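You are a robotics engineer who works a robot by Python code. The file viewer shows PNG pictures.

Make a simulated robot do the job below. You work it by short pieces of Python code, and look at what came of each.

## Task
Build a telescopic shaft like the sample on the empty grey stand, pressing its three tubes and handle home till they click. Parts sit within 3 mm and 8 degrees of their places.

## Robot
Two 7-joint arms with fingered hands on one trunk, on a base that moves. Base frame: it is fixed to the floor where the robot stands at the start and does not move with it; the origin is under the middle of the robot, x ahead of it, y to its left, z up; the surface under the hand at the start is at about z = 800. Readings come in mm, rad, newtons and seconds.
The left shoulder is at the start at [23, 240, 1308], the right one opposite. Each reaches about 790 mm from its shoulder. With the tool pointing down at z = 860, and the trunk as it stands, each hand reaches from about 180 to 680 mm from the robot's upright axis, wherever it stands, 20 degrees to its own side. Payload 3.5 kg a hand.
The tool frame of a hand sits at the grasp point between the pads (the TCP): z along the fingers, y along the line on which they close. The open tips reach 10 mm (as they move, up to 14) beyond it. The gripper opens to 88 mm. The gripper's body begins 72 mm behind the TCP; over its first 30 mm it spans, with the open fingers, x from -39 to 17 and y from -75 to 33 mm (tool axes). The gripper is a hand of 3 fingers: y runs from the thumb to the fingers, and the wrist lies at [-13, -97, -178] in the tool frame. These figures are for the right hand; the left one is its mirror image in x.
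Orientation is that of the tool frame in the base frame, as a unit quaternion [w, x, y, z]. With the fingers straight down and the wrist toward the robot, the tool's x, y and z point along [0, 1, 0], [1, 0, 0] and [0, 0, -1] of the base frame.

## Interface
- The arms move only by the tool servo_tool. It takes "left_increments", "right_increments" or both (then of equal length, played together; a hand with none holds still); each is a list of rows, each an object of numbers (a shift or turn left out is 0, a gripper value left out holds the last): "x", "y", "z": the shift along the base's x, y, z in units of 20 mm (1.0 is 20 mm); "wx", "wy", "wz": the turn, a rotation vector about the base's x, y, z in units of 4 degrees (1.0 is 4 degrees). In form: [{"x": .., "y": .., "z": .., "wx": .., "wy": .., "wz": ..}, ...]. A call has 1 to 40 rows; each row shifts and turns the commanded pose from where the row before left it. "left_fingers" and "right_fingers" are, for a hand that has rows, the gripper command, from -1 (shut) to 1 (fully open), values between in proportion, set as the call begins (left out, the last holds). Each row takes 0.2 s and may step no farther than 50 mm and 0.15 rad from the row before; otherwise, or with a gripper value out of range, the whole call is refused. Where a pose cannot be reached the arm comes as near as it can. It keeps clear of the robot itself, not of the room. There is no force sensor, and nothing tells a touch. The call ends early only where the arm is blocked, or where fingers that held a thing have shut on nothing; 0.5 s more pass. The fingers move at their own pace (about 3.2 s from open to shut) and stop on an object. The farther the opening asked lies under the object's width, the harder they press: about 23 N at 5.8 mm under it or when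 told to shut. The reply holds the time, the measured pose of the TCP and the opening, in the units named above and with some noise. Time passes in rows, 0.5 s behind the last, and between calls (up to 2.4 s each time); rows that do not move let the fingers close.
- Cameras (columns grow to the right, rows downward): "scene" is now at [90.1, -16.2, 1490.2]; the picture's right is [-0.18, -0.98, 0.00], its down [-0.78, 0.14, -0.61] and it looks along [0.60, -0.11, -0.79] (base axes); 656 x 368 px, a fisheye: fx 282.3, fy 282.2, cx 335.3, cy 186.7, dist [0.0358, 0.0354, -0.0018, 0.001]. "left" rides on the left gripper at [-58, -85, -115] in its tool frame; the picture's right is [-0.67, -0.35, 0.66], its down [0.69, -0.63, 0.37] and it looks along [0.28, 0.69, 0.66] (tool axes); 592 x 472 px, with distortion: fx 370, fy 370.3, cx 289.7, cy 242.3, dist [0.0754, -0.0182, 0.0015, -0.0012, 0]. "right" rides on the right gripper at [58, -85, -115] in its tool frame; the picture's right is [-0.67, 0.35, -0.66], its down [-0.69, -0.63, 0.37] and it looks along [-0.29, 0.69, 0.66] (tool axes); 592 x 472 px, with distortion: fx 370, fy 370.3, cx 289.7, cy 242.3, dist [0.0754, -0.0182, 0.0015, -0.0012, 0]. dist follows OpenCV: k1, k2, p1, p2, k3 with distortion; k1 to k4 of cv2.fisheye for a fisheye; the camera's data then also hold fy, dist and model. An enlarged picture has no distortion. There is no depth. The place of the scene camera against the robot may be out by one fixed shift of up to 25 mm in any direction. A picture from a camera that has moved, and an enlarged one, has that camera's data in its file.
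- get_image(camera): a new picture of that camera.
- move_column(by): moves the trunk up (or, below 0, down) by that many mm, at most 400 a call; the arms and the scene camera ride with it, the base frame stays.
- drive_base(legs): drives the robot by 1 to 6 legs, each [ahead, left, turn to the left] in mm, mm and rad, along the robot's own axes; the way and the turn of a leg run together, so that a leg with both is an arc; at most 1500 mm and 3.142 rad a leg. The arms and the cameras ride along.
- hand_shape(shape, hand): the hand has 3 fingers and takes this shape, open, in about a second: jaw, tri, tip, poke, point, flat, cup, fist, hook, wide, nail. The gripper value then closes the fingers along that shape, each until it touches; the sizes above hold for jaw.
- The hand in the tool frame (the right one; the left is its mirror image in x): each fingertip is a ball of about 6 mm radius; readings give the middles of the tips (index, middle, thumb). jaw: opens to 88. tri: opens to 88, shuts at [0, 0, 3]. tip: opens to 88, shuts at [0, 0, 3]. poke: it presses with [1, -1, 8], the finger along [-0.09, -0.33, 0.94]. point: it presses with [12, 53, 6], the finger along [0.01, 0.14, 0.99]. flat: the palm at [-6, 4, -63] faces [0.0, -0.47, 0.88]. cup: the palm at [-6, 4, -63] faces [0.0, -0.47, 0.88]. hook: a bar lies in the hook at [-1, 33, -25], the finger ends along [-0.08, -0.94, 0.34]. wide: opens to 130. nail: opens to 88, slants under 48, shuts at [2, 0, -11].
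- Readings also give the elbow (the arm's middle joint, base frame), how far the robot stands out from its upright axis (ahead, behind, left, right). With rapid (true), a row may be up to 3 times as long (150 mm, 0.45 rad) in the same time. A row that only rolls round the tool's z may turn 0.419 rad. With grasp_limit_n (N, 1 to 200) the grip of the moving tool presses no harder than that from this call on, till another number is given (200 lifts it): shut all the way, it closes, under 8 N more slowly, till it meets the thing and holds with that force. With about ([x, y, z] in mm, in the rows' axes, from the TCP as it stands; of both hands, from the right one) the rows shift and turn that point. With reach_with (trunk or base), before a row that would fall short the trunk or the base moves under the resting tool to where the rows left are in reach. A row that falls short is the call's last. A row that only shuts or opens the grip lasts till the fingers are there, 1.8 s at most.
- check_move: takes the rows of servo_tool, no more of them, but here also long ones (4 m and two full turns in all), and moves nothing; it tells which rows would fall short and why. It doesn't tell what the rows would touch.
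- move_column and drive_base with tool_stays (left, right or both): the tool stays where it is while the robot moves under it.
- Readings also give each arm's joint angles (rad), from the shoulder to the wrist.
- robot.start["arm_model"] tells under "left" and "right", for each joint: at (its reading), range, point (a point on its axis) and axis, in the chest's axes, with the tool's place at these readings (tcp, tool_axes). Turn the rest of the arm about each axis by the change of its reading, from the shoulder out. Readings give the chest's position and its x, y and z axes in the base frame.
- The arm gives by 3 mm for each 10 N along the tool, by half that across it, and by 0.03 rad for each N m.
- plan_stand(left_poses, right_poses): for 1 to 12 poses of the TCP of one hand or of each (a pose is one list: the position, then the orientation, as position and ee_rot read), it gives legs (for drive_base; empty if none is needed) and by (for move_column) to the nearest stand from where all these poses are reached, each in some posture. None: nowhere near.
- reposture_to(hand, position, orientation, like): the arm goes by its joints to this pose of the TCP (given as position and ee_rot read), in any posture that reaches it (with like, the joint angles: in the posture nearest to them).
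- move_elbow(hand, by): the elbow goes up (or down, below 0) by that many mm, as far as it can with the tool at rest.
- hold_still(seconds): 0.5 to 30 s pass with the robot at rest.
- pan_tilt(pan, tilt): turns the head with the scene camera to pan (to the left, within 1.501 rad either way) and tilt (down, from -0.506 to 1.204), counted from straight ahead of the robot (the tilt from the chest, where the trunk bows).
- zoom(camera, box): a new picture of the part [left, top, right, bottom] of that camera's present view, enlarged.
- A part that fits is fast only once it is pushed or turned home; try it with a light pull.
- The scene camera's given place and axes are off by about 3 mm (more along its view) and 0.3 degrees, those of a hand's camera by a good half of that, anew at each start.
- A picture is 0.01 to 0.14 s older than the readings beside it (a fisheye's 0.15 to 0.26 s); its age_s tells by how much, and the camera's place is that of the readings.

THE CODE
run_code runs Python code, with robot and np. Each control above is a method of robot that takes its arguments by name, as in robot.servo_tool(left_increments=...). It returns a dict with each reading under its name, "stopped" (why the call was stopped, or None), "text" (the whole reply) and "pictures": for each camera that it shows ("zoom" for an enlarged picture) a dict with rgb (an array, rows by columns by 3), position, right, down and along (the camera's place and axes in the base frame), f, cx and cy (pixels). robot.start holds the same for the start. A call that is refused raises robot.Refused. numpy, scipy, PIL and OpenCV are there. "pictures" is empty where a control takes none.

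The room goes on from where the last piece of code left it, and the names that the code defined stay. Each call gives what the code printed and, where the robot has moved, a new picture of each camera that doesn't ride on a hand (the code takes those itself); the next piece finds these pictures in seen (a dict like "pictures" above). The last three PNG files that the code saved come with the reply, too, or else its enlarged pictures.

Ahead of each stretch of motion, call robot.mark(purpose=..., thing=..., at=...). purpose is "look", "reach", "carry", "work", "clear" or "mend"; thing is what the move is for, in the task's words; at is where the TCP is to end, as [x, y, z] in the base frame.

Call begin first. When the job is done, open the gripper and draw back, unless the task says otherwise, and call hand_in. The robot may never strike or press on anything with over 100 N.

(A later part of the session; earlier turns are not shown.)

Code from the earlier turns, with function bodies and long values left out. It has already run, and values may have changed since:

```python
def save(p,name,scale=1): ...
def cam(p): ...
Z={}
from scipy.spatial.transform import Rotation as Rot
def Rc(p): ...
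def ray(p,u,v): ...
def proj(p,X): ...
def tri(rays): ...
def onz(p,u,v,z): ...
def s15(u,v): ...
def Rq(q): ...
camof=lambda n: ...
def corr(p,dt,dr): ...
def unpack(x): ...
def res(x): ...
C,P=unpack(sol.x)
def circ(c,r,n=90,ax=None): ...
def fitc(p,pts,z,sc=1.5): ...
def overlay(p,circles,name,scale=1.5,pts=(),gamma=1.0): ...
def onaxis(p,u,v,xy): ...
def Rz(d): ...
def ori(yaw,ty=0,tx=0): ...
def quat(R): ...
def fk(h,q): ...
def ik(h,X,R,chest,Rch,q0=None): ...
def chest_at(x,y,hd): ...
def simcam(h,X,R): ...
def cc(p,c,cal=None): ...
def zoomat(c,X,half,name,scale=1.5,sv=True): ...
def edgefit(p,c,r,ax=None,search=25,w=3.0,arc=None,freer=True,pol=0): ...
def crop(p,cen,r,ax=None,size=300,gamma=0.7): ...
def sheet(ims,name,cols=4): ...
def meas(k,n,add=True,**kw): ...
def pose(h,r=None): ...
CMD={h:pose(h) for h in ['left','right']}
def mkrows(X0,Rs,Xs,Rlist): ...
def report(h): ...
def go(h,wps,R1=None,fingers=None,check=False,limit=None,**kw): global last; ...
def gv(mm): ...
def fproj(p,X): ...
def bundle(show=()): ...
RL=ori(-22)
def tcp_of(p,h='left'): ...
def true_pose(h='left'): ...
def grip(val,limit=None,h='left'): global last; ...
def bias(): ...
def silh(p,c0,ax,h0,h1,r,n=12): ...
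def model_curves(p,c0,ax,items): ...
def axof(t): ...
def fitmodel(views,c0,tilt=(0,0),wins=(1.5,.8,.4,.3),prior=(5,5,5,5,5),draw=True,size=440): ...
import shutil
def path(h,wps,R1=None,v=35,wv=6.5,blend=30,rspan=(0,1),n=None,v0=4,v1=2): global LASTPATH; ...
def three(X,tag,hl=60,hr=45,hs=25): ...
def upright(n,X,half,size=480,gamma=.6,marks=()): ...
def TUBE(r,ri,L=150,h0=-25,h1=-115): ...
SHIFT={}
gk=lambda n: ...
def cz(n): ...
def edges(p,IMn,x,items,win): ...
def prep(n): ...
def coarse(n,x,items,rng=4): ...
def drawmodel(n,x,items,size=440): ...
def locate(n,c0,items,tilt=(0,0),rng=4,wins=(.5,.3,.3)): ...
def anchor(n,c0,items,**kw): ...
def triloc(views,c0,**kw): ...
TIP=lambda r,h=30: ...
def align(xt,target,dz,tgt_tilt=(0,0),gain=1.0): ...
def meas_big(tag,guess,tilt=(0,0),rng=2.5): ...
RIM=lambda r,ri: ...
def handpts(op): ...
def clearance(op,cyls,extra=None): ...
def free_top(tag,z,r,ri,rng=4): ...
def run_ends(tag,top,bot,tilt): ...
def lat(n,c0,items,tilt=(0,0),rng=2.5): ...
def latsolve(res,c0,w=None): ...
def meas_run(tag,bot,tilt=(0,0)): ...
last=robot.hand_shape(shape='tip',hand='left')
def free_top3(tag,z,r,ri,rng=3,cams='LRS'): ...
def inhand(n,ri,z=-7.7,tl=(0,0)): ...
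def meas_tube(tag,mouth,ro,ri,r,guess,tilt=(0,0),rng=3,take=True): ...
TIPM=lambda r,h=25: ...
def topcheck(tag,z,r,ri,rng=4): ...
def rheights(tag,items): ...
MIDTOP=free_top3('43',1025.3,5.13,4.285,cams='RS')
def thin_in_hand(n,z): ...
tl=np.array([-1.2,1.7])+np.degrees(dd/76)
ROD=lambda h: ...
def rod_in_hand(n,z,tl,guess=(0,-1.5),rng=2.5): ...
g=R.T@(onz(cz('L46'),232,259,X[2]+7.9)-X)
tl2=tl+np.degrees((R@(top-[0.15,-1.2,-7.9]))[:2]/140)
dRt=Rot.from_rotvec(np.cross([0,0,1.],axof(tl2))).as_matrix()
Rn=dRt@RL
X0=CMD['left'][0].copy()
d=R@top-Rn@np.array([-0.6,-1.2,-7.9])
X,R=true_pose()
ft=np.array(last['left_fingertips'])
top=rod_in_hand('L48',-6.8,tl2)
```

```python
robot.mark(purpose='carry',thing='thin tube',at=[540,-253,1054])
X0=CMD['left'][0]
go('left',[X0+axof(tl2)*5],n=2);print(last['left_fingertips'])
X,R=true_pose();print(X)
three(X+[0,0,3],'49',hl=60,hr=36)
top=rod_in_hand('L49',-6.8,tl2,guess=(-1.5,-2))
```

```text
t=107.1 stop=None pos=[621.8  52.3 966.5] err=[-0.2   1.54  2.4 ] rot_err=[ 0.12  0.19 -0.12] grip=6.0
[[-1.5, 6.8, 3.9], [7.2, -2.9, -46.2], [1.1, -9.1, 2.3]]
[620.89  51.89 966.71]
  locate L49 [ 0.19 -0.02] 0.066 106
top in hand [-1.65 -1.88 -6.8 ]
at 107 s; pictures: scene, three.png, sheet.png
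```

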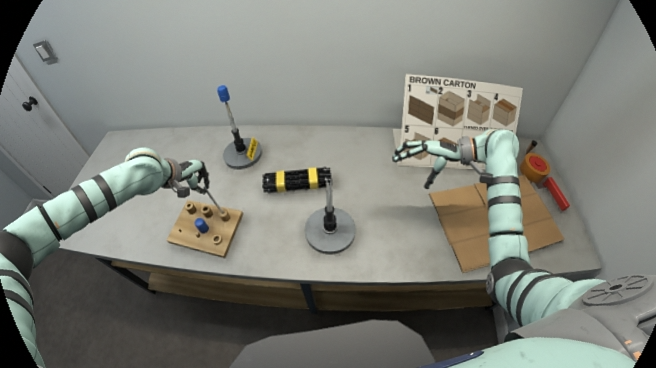

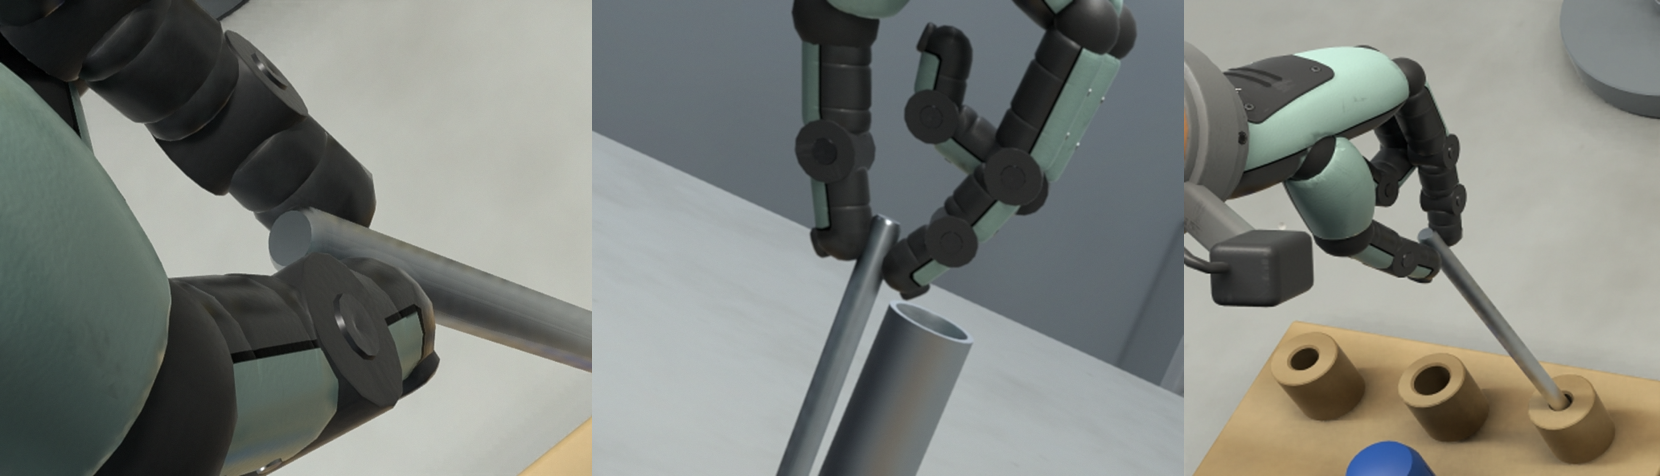

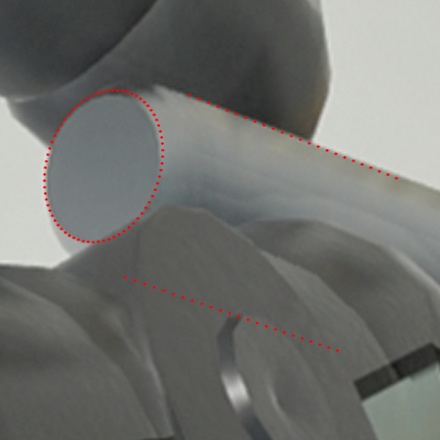

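```python
X0=CMD['left'][0]
go('left',[X0+[0.8,-8.5,17]],RL,v=7,v0=4,v1=4);print(last['left_fingertips'])
X,R=true_pose();print(X)
three(X+[0,0,3],'50',hl=60,hr=36);shutil.copy('three.png','three0.png')
top=rod_in_hand('L50',-6.8,(0,0),guess=(-1.5,-2))
three(P['thin']+[0,0,-60],'50w',hl=120,hr=60,hs=40)
```

```text
t=108.4 stop=None pos=[622.4  43.1 984.2] err=[-0.4   0.84  3.1 ] rot_err=[-0.35 -0.1  -0.02] grip=5.8
[[-1.5, 6.8, 3.9], [7.2, -2.9, -46.2], [1.1, -9.1, 2.3]]
[622.97  42.59 984.37]
  locate L50 [ 0.29 -0.05] 0.054 97
top in hand [-1.7  -1.78 -6.8 ]
at 108 s; pictures: scene, three0.png, sheet.png, three.png
```

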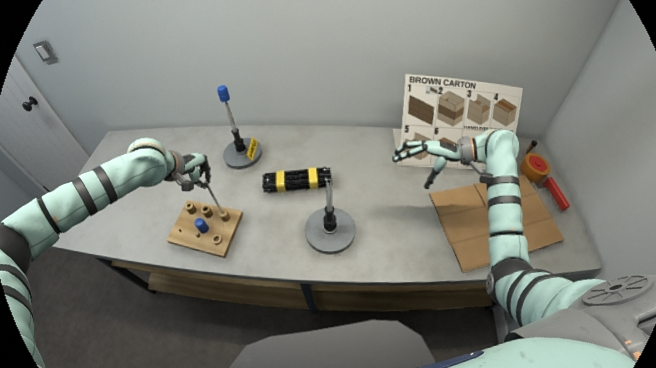

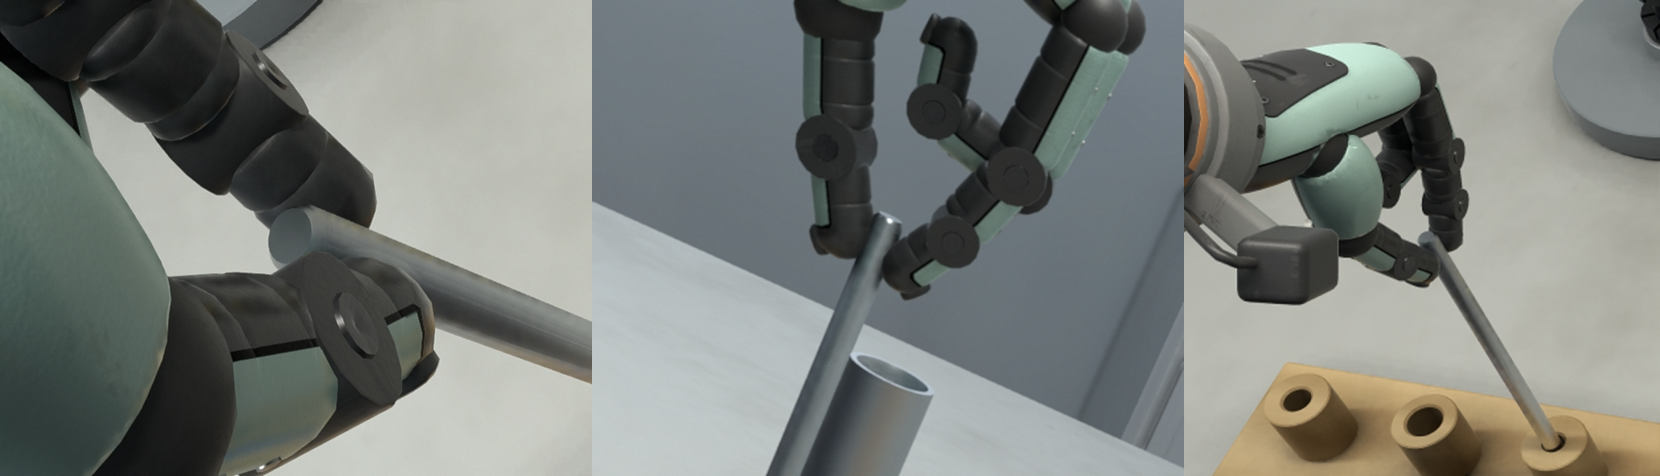

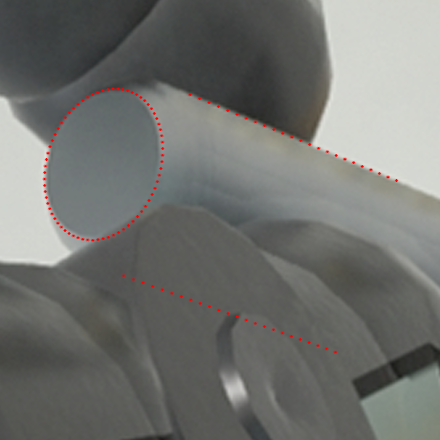

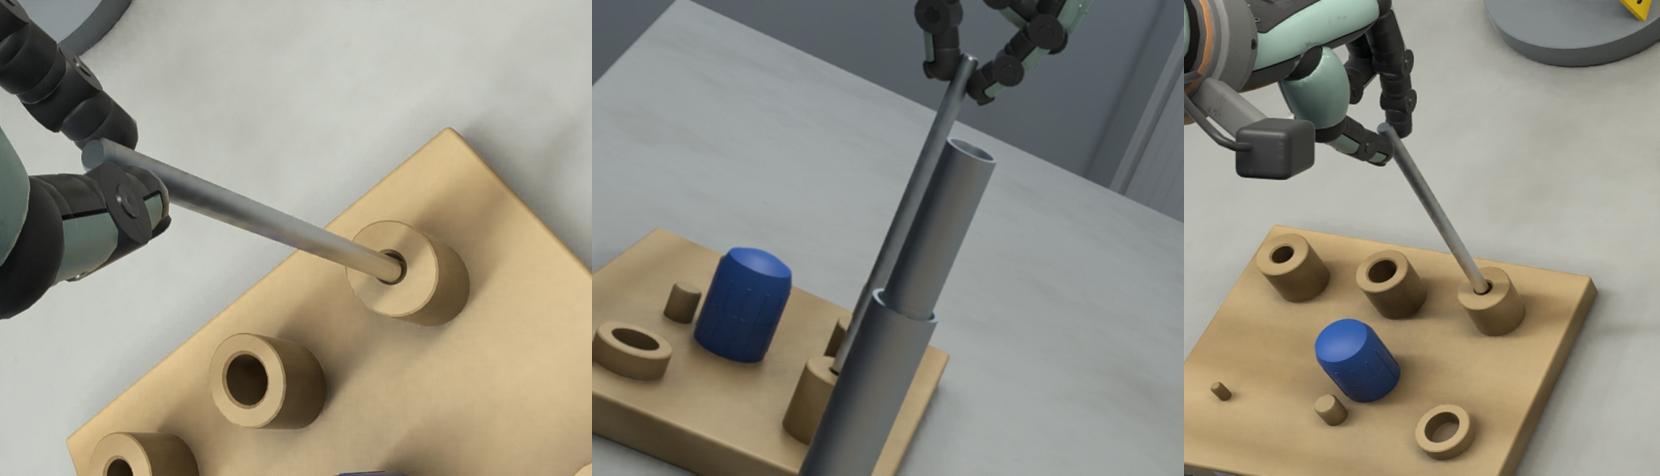

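```python
X0=CMD['left'][0]
Xh=np.r_[MIDTOP[:2],1025.25+143.2+8]-RL@[-1.7,-1.8,0]+np.array([0.3,-0.8,-2.5])
wps=[X0+[0,0,90],np.r_[Xh[:2]+[12,45],1192],np.r_[Xh[:2],1188],Xh]
kw=dict(blend=[(72,80),(60,22),(22,13)],v0=4,v1=1.5,v=28)
rows=path('left',wps,**kw)[0];print(np.array(LASTPATH[0]).round());t=robot.check_move(left_increments=rows+[{'z':-1.3}]*5)['text'];print(t)
assert t.startswith('every row')
go('left',wps,**kw);print(last['left_fingertips'],last['left_joint angles'])
```

```text
[[ 623.   42.  986.]
 [ 623.   42.  995.]
 [ 623.   42. 1009.]
 [ 622.   38. 1032.]
 [ 619.   27. 1057.]
 [ 614.   10. 1079.]
 [ 608.  -11. 1096.]
 [ 601.  -35. 1108.]
 [ 595.  -60. 1120.]
 [ 588.  -84. 1132.]
 [ 581. -108. 1144.]
 [ 574. -133. 1156.]
 [ 568. -157. 1167.]
 [ 561. -182. 1178.]
 [ 554. -207. 1187.]
 [ 548. -229. 1190.]
 [ 544. -243. 1188.]
 [ 542. -250. 1184.]
 [ 542. -253. 1179.]
 [ 541. -253. 1176.]
 [ 541. -253. 1174.]]
every row is in reach
left fingertips at the last pose, as now bent (base frame): [[548.0, -256.0, 1044.0], [541.0, -245.0, 1093.0], [533.0, -249.0, 1045.0]]
t=113.8 stop=None pos=[ 541.3 -251.9 1175.7] err=[-0.14  1.43  1.75] rot_err=[-0.19 -0.13 -0.17] grip=5.4
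[[-1.5, 6.8, 3.9], [6.4, -3.1, -44.4], [1.1, -9.1, 2.3]] [1.632, 0.552, -1.295, 1.759, 1.525, -1.545, 1.7]
at 114 s; pictures: scene
```

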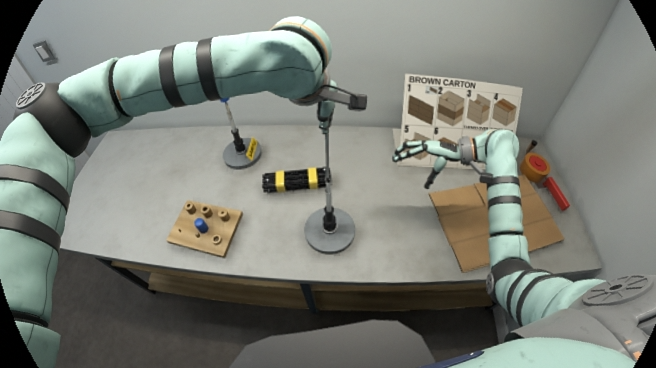

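```python
X,R=true_pose();print(X)
three(MIDTOP+[0,0,8],'51',hl=45,hr=45,hs=25)
zoomat('left',X+[0,0,3],60,'L51h',sv=False);top=rod_in_hand('L51h',-6.8,(3,-1),guess=(-1.5,-2))
```

```text
[ 541.43 -252.04 1176.75]
  locate L51h [0.39 0.15] 0.046 94
top in hand [-1.94 -1.95 -6.8 ]
at 114 s; pictures: three.png, sheet.png
```

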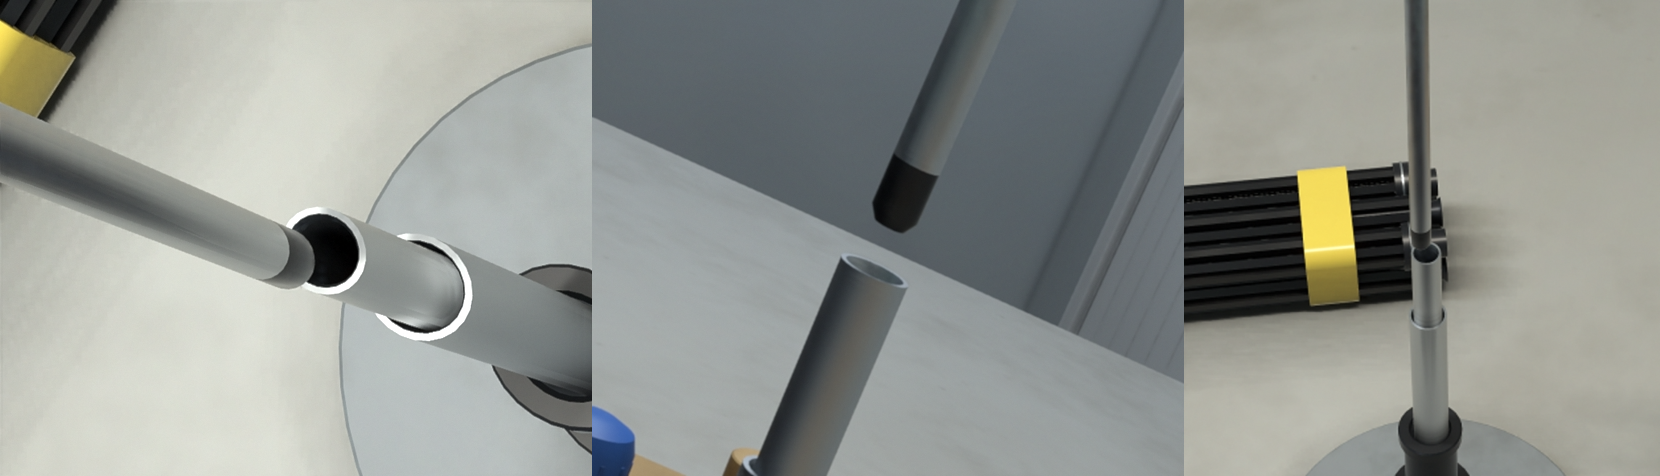

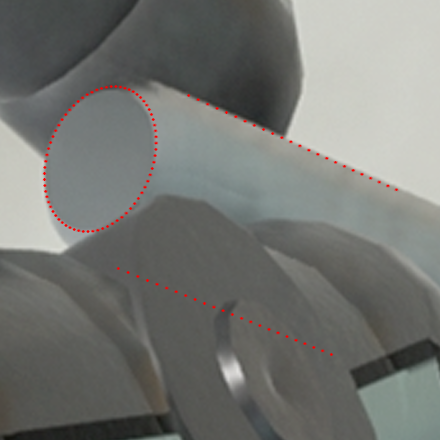

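```python
import inspect
GRIPPT=np.array([-1.8,-1.9,3])
def meas_tube(tag,mouth,ro,ri,r,guess,tilt=(0,0),rng=3):
    three(mouth+[0,0,8],tag,hl=45,hr=45,hs=25)
    MO=[('c',0,ro,(-.2,2)),('c',0,ri,(-.2,2)),('s',-25,-2,ro)]
    ims=[anchor(c+tag,mouth,MO,rng=3) for c in 'LRS']
    res=[lat(c+tag,guess,TIPM(r,14) if c!='R' else [('c',0,r,(.15,2)),('s',-6,14,r)],tilt,rng) for c in 'LRS']
    sheet(ims+[q[3] for q in res],'fit0.png',3)
    rays=[(cz(c+tag)['position'],(q[2]-cz(c+tag)['position'])/np.linalg.norm(q[2]-cz(c+tag)['position'])) for c,q in zip('LRS',res)]
    tp,e=tri(rays[:2]);t3,e3=tri(rays);print('LR',tp-mouth,np.array(e),'LRS',t3-mouth,np.array(e3))
    X,R=tcp_of(Z['L'+tag]);g=X+SHIFT[gk('L'+tag)]+R@GRIPPT;a=g-tp;t0=np.degrees(np.arctan(a[:2]/a[2]));print('tilt by grip',t0)
    return np.r_[tp,t0]
xt=meas_tube('51',MIDTOP,5.13,4.285,3.5,MIDTOP+[0,2.5,18],tilt=(0,-.7))
```

```text
locate L51 [-0.18  0.2 ] 0.04 126
  locate R51 [-0.07 -3.  ] 0.084 112
  locate S51 [-0.08 -0.6 ] 0.052 91
  locate L51 [0.08 0.39] 0.028 107
  locate R51 [0.45 1.54] 0.023 71
  locate S51 [ 1.27 -3.15] 0.059 63
LR [ 0.35  2.45 16.39] [0.11 0.11] LRS [ 0.91  1.62 17.82] [1.37 1.45 2.54]
tilt by grip [ 0.02 -0.93]
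at 114 s; pictures: three.png, fit0.png
```

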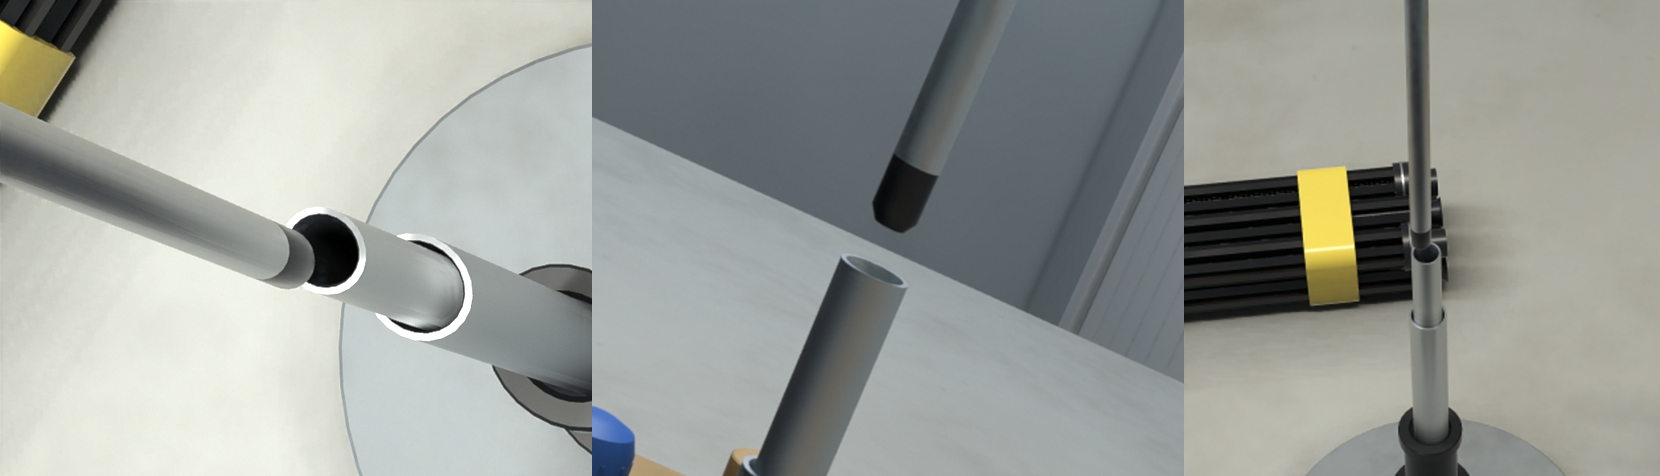

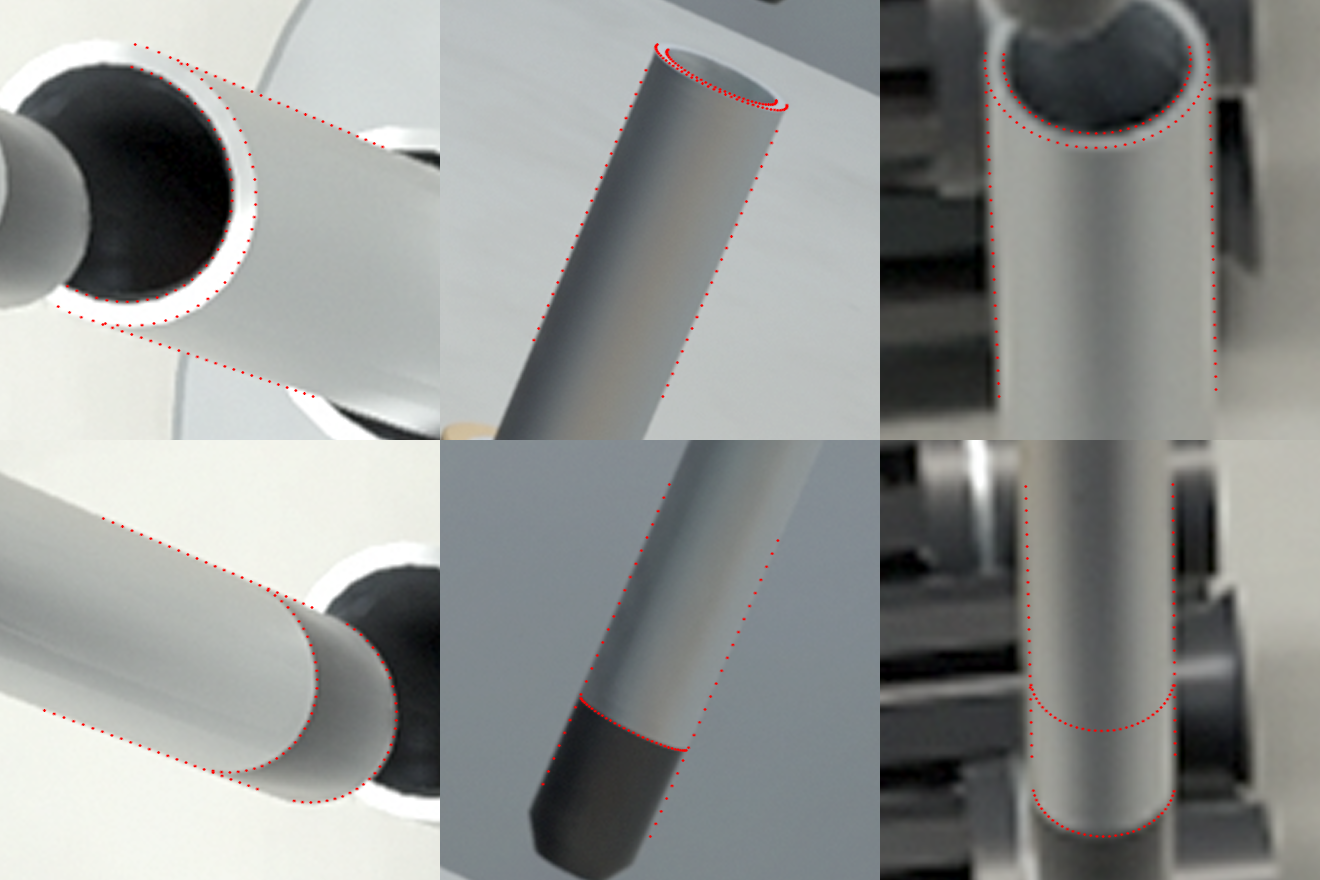

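```python
xt[1]-=0.25
Xn,Rn=align(xt,MIDTOP,-3.5);print(Xn-CMD['left'][0])
go('left',[Xn],Rn,n=3);print(last['left_fingertips'])
xt=meas_tube('52',MIDTOP,5.13,4.285,3.5,MIDTOP+[0,0,12.8],rng=2.2)
```

```text
[-0.38  0.   -3.5 ]
t=114.9 stop=None pos=[ 540.6 -250.9 1172.1] err=[-0.46  2.43  1.65] rot_err=[0.2  0.08 0.08] grip=3.8
[[-0.9, 7.1, 4.0], [7.8, -2.7, -42.6], [1.1, -9.1, 2.3]]
  locate L52 [-0.67  0.59] 0.03 96
  locate R52 [-0.04 -3.02] 0.062 98
  locate S52 [ 0.13 -0.57] 0.051 82
  locate L52 [0.38 2.23] 0.087 47
  locate R52 [-3.12 -0.9 ] 0.03 50
  locate S52 [ 2.11 -2.33] 0.073 60
LR [-3.17 -0.92 14.16] [0.4 0.4] LRS [-2.54 -1.49 15.47] [0.76 1.77 2.41]
tilt by grip [1.76 0.56]
at 115 s; pictures: scene, three.png, fit0.png
```

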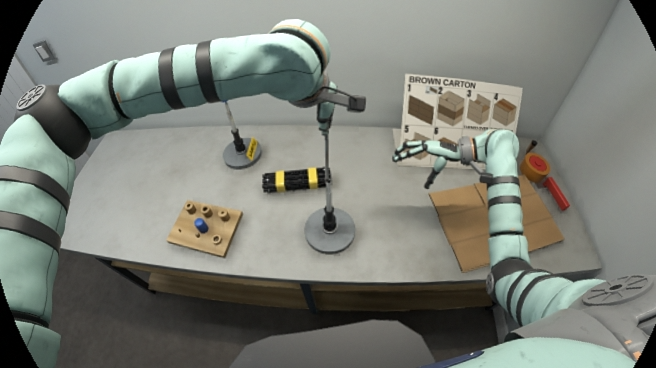

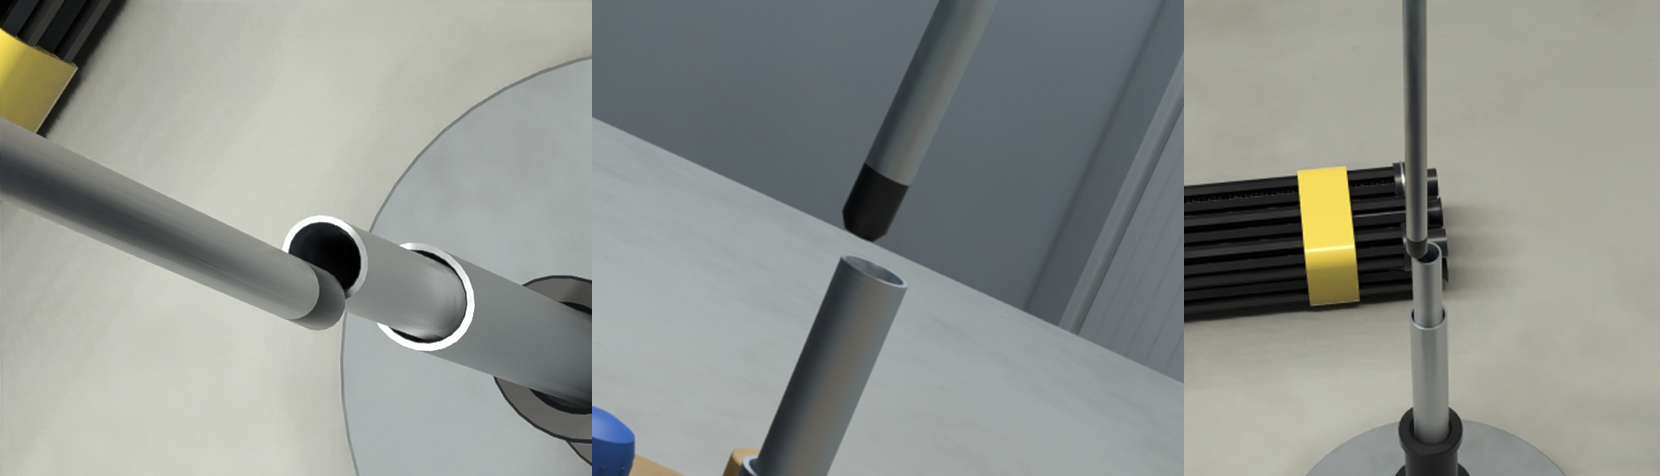

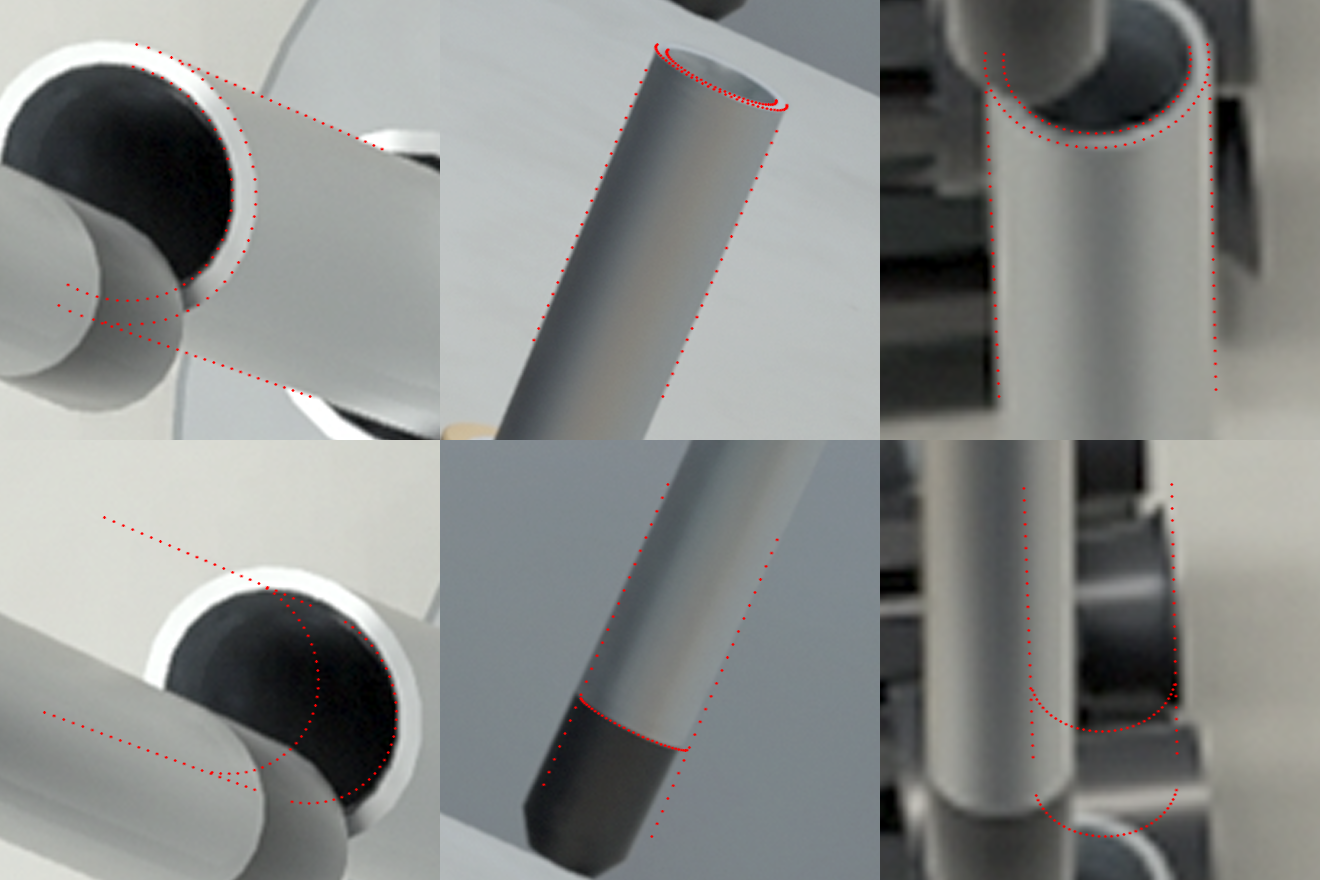

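```python
xt=meas_tube('52',MIDTOP,5.13,4.285,3.5,MIDTOP+[-2.6,3.2,13],tilt=(1.5,-1),rng=1.6)
X,R=true_pose();zoomat('left',X+[0,0,3],60,'L52h',sv=False);top=rod_in_hand('L52h',-6.8,xt[3:],guess=(-1.5,-2))
sheet([np.asarray(Z[n]['rgb']).astype(np.uint8) for n in ['L50','L51h','L52h']],'cmp.png',3)
```

```text
locate L52 [-0.67  0.59] 0.029 98
  locate R52 [-0.04 -3.02] 0.071 97
  locate S52 [ 0.14 -0.57] 0.054 83
  locate L52 [-0.84  0.1 ] 0.038 107
  locate R52 [-0.01 -0.35] 0.022 70
  locate S52 [-0.1  -0.53] 0.085 94
LR [-2.67  3.92 13.14] [0.29 0.29] LRS [-2.65  3.58 13.42] [0.54 0.2  0.44]
tilt by grip [ 1.53 -1.54]
  locate L52h [ 1.06 -0.28] 0.077 92
top in hand [-2.16 -1.09 -6.8 ]
at 115 s; pictures: fit0.png, sheet.png, cmp.png
```

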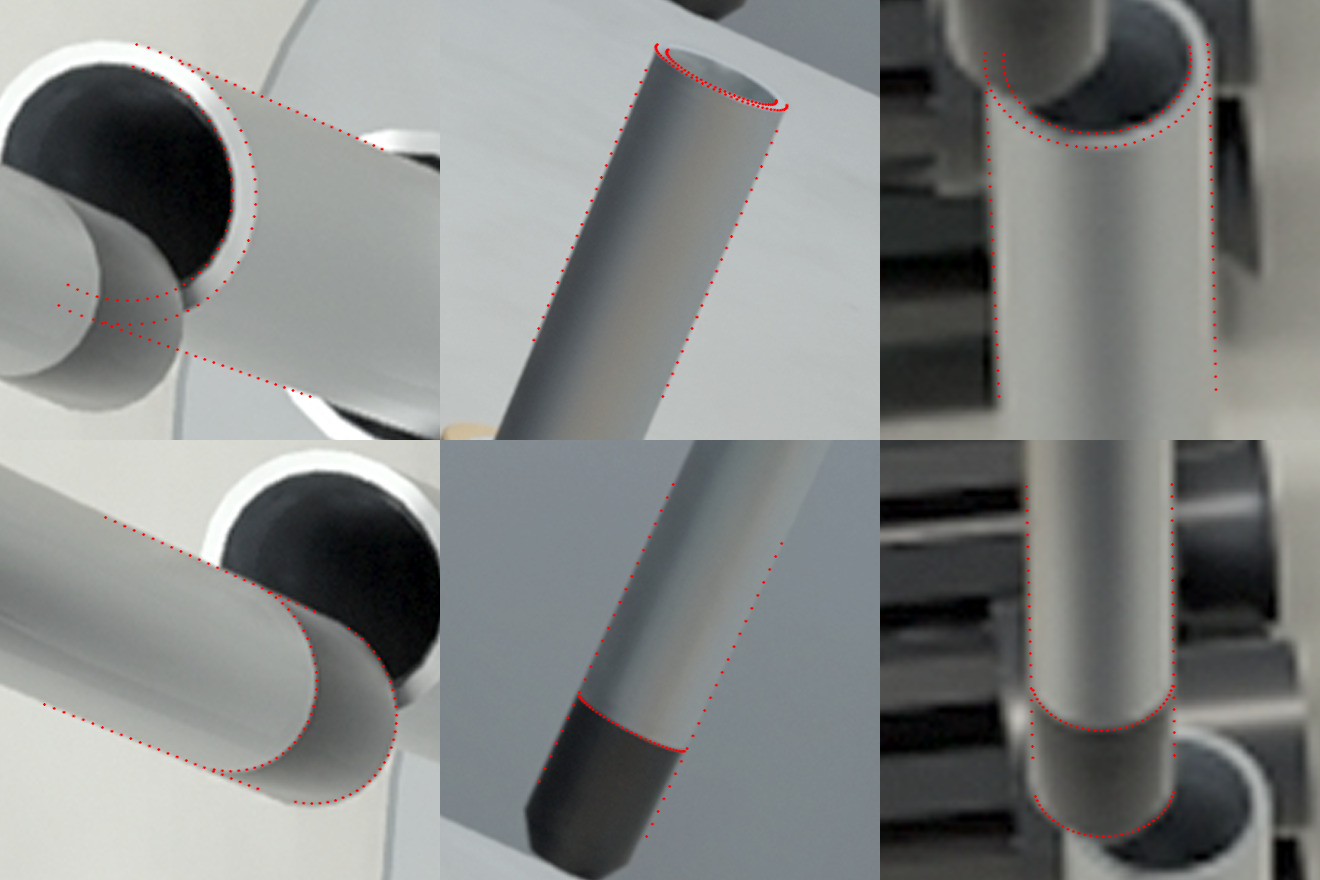

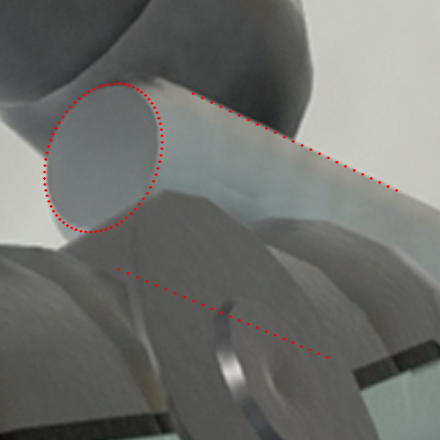

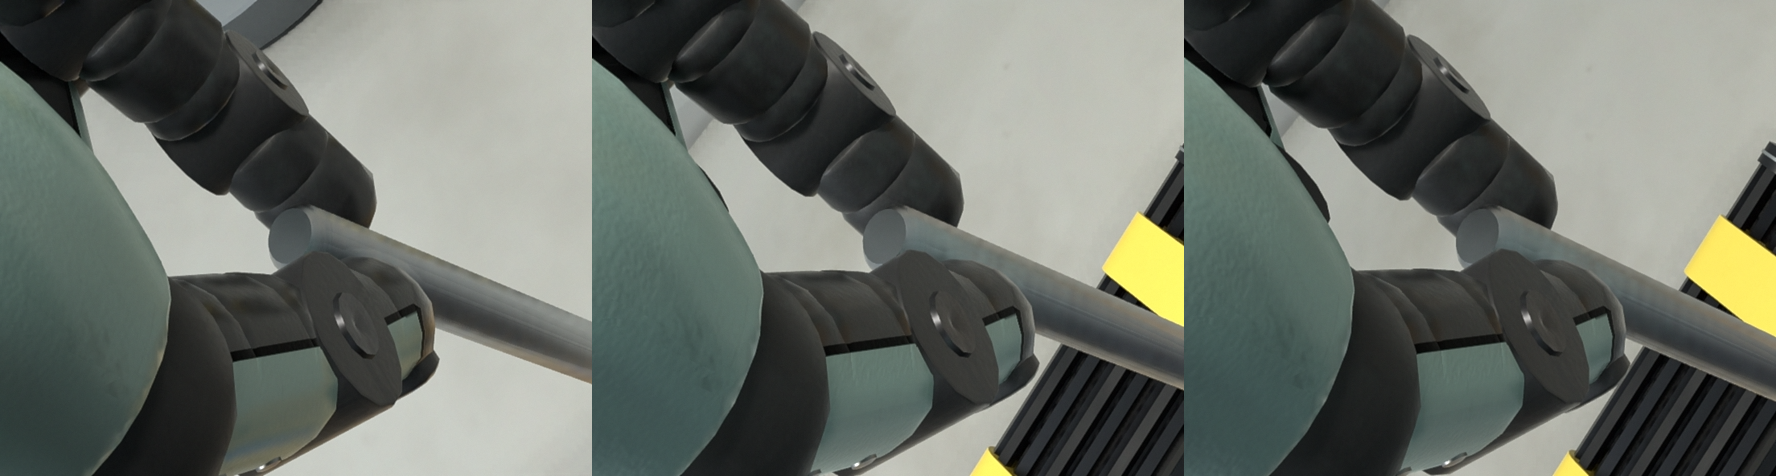

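```python
X0=CMD['left'][0]
go('left',[X0+[2.8,-3.9,-1.0]],n=2);print(last['left_fingertips'])
three(MIDTOP+[0,0,8],'53',hl=45,hr=45,hs=25)
xt=meas_tube('53',MIDTOP,5.13,4.285,3.5,MIDTOP+[0,0,12.2],tilt=(1.5,-1.5),rng=2.0)
```

```text
t=115.8 stop=None pos=[ 543.7 -257.2 1171.7] err=[-0.16  0.03  2.25] rot_err=[0.2  0.08 0.08] grip=2.0
[[-0.5, 8.2, 4.7], [7.0, -3.3, -41.4], [0.4, -9.3, 3.0]]
  locate L53 [0.62 0.17] 0.033 122
  locate R53 [-0.15 -2.94] 0.083 112
  locate S53 [ 0.13 -0.69] 0.052 92
  locate L53 [-0.12  1.58] 0.064 95
  locate R53 [-0.92  1.12] 0.031 72
  locate S53 [-0.5  -0.38] 0.052 92
LR [-1.16 -0.24 11.13] [0.11 0.11] LRS [-0.63  0.11 11.6 ] [0.84 0.59 1.34]
tilt by grip [ 1.92 -1.4 ]
at 116 s; pictures: scene, three.png, fit0.png
```

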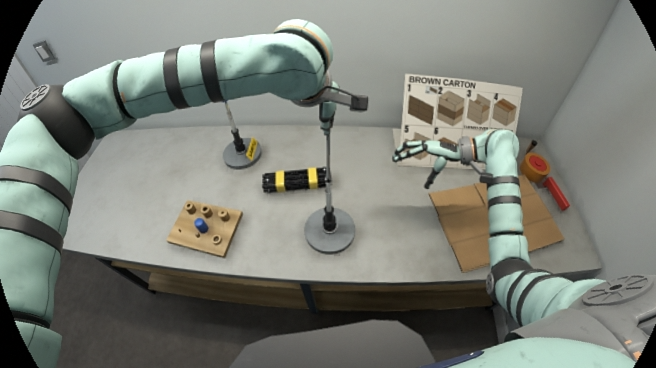

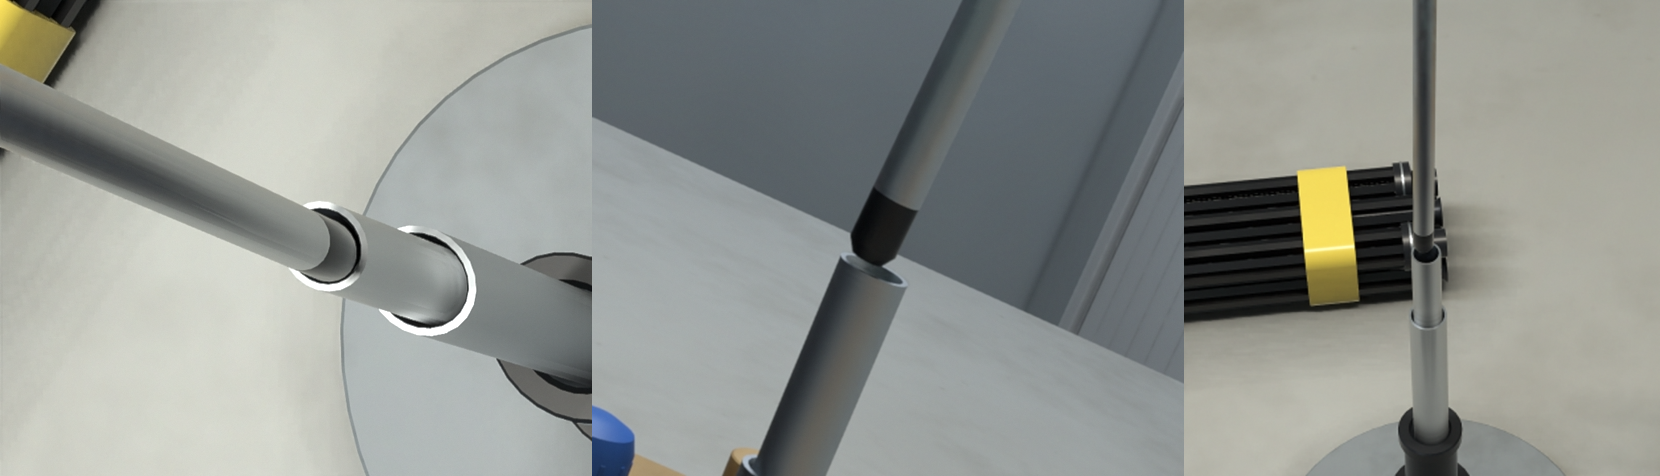

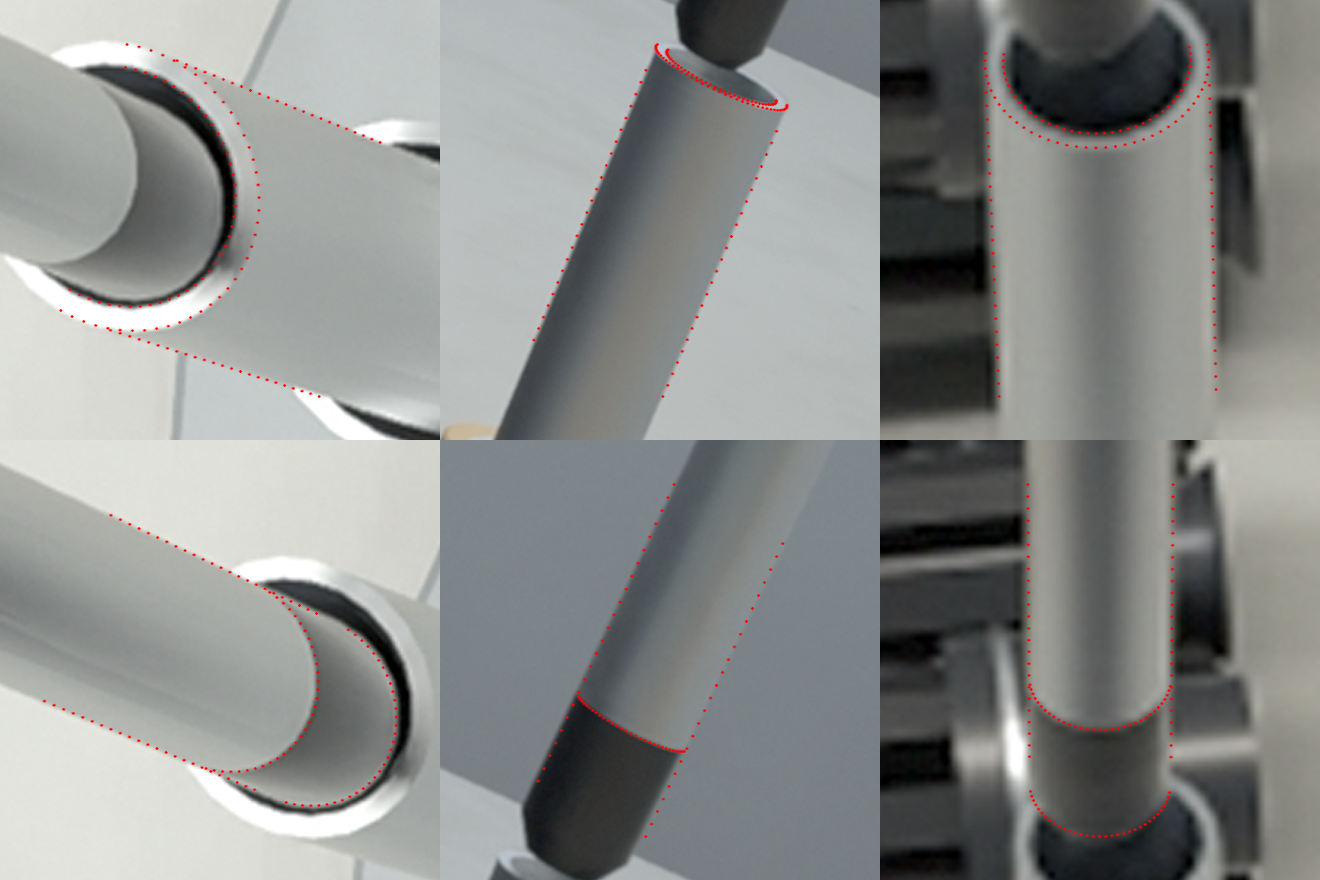

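```python
def steps(ds,**kw):
    global last
    last=robot.servo_tool(left_increments=[dict(x=d[0]/20,y=d[1]/20,z=d[2]/20) for d in ds],**kw)
    CMD['left']=(CMD['left'][0]+np.sum(ds,0),CMD['left'][1]);report('left');print(last['left_fingertips'])
steps([(1.7,-0.1,-2.0),(0,0,-4),(-1.2,0.7,-6)])
X,R=true_pose();print(X)
three(MIDTOP+[0,0,8],'54',hl=45,hr=45,hs=25)
zoomat('left',X+[0,0,3],60,'L54h')
```

```text
t=116.8 stop=None pos=[ 543.9 -255.8 1159.1] err=[-0.46  0.83  1.65] rot_err=[0.2  0.08 0.08] grip=3.3
[[-1.4, 8.2, 2.6], [7.4, -2.6, -39.4], [0.2, -9.2, 4.0]]
[ 544.29 -255.22 1159.17]
at 117 s; pictures: scene, three.png, L54h.png
```

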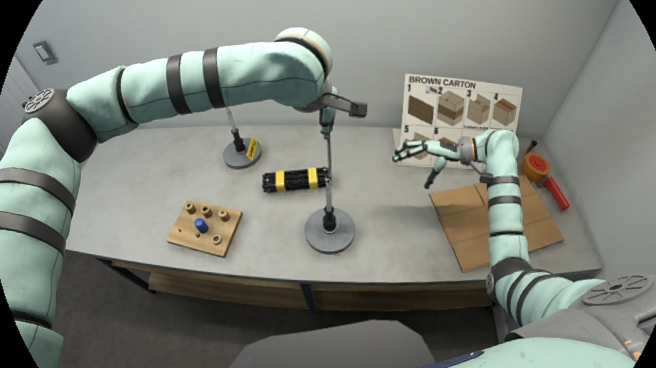

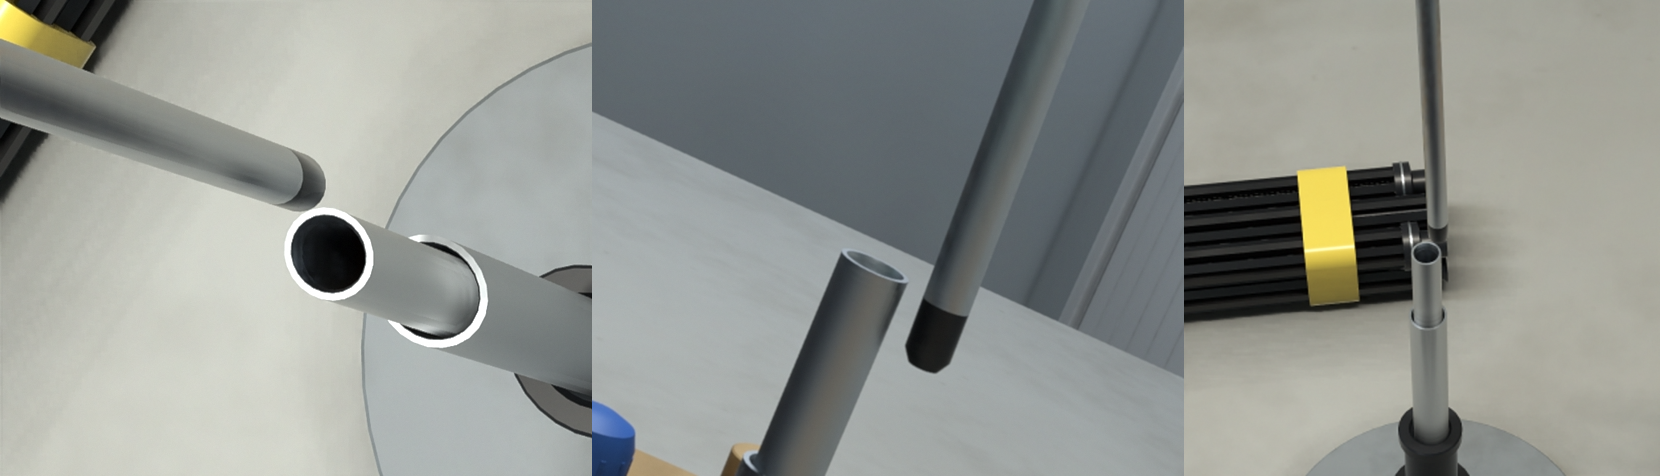

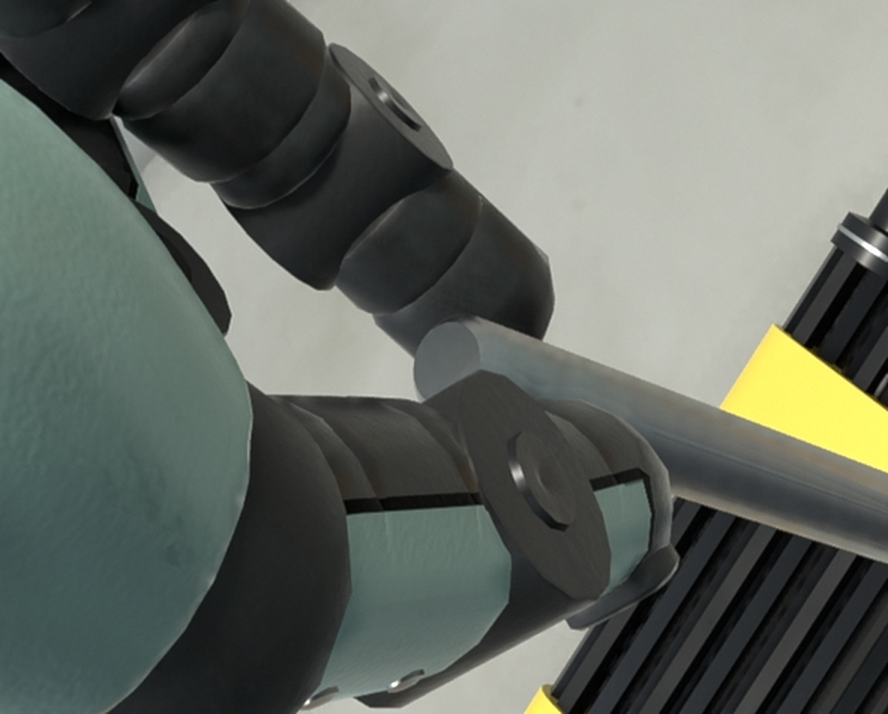

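```python
X,R=true_pose();print(X)
three(MIDTOP+[0,0,8],'55',hl=45,hr=45,hs=25)
zoomat('left',X+[0,0,3],60,'L55h',sv=False)
sheet([np.asarray(Z[n]['rgb']).astype(np.uint8) for n in ['L48','L52h','L54h','L55h']],'cmp.png',2)
for n in ['L48','L52h','L54h','L55h']: print(Z[n]['f'],Z[n]['cx'],Z[n]['cy'],Z[n]['age_s'])
```

```text
[ 544.29 -255.22 1159.17]
1485.6 250.6 -50.7 0.029
1485.6 250.6 -50.7 0.05
1485.6 250.6 -50.7 0.047
1485.6 250.6 -50.7 0.047
at 117 s; pictures: three.png, cmp.png
```

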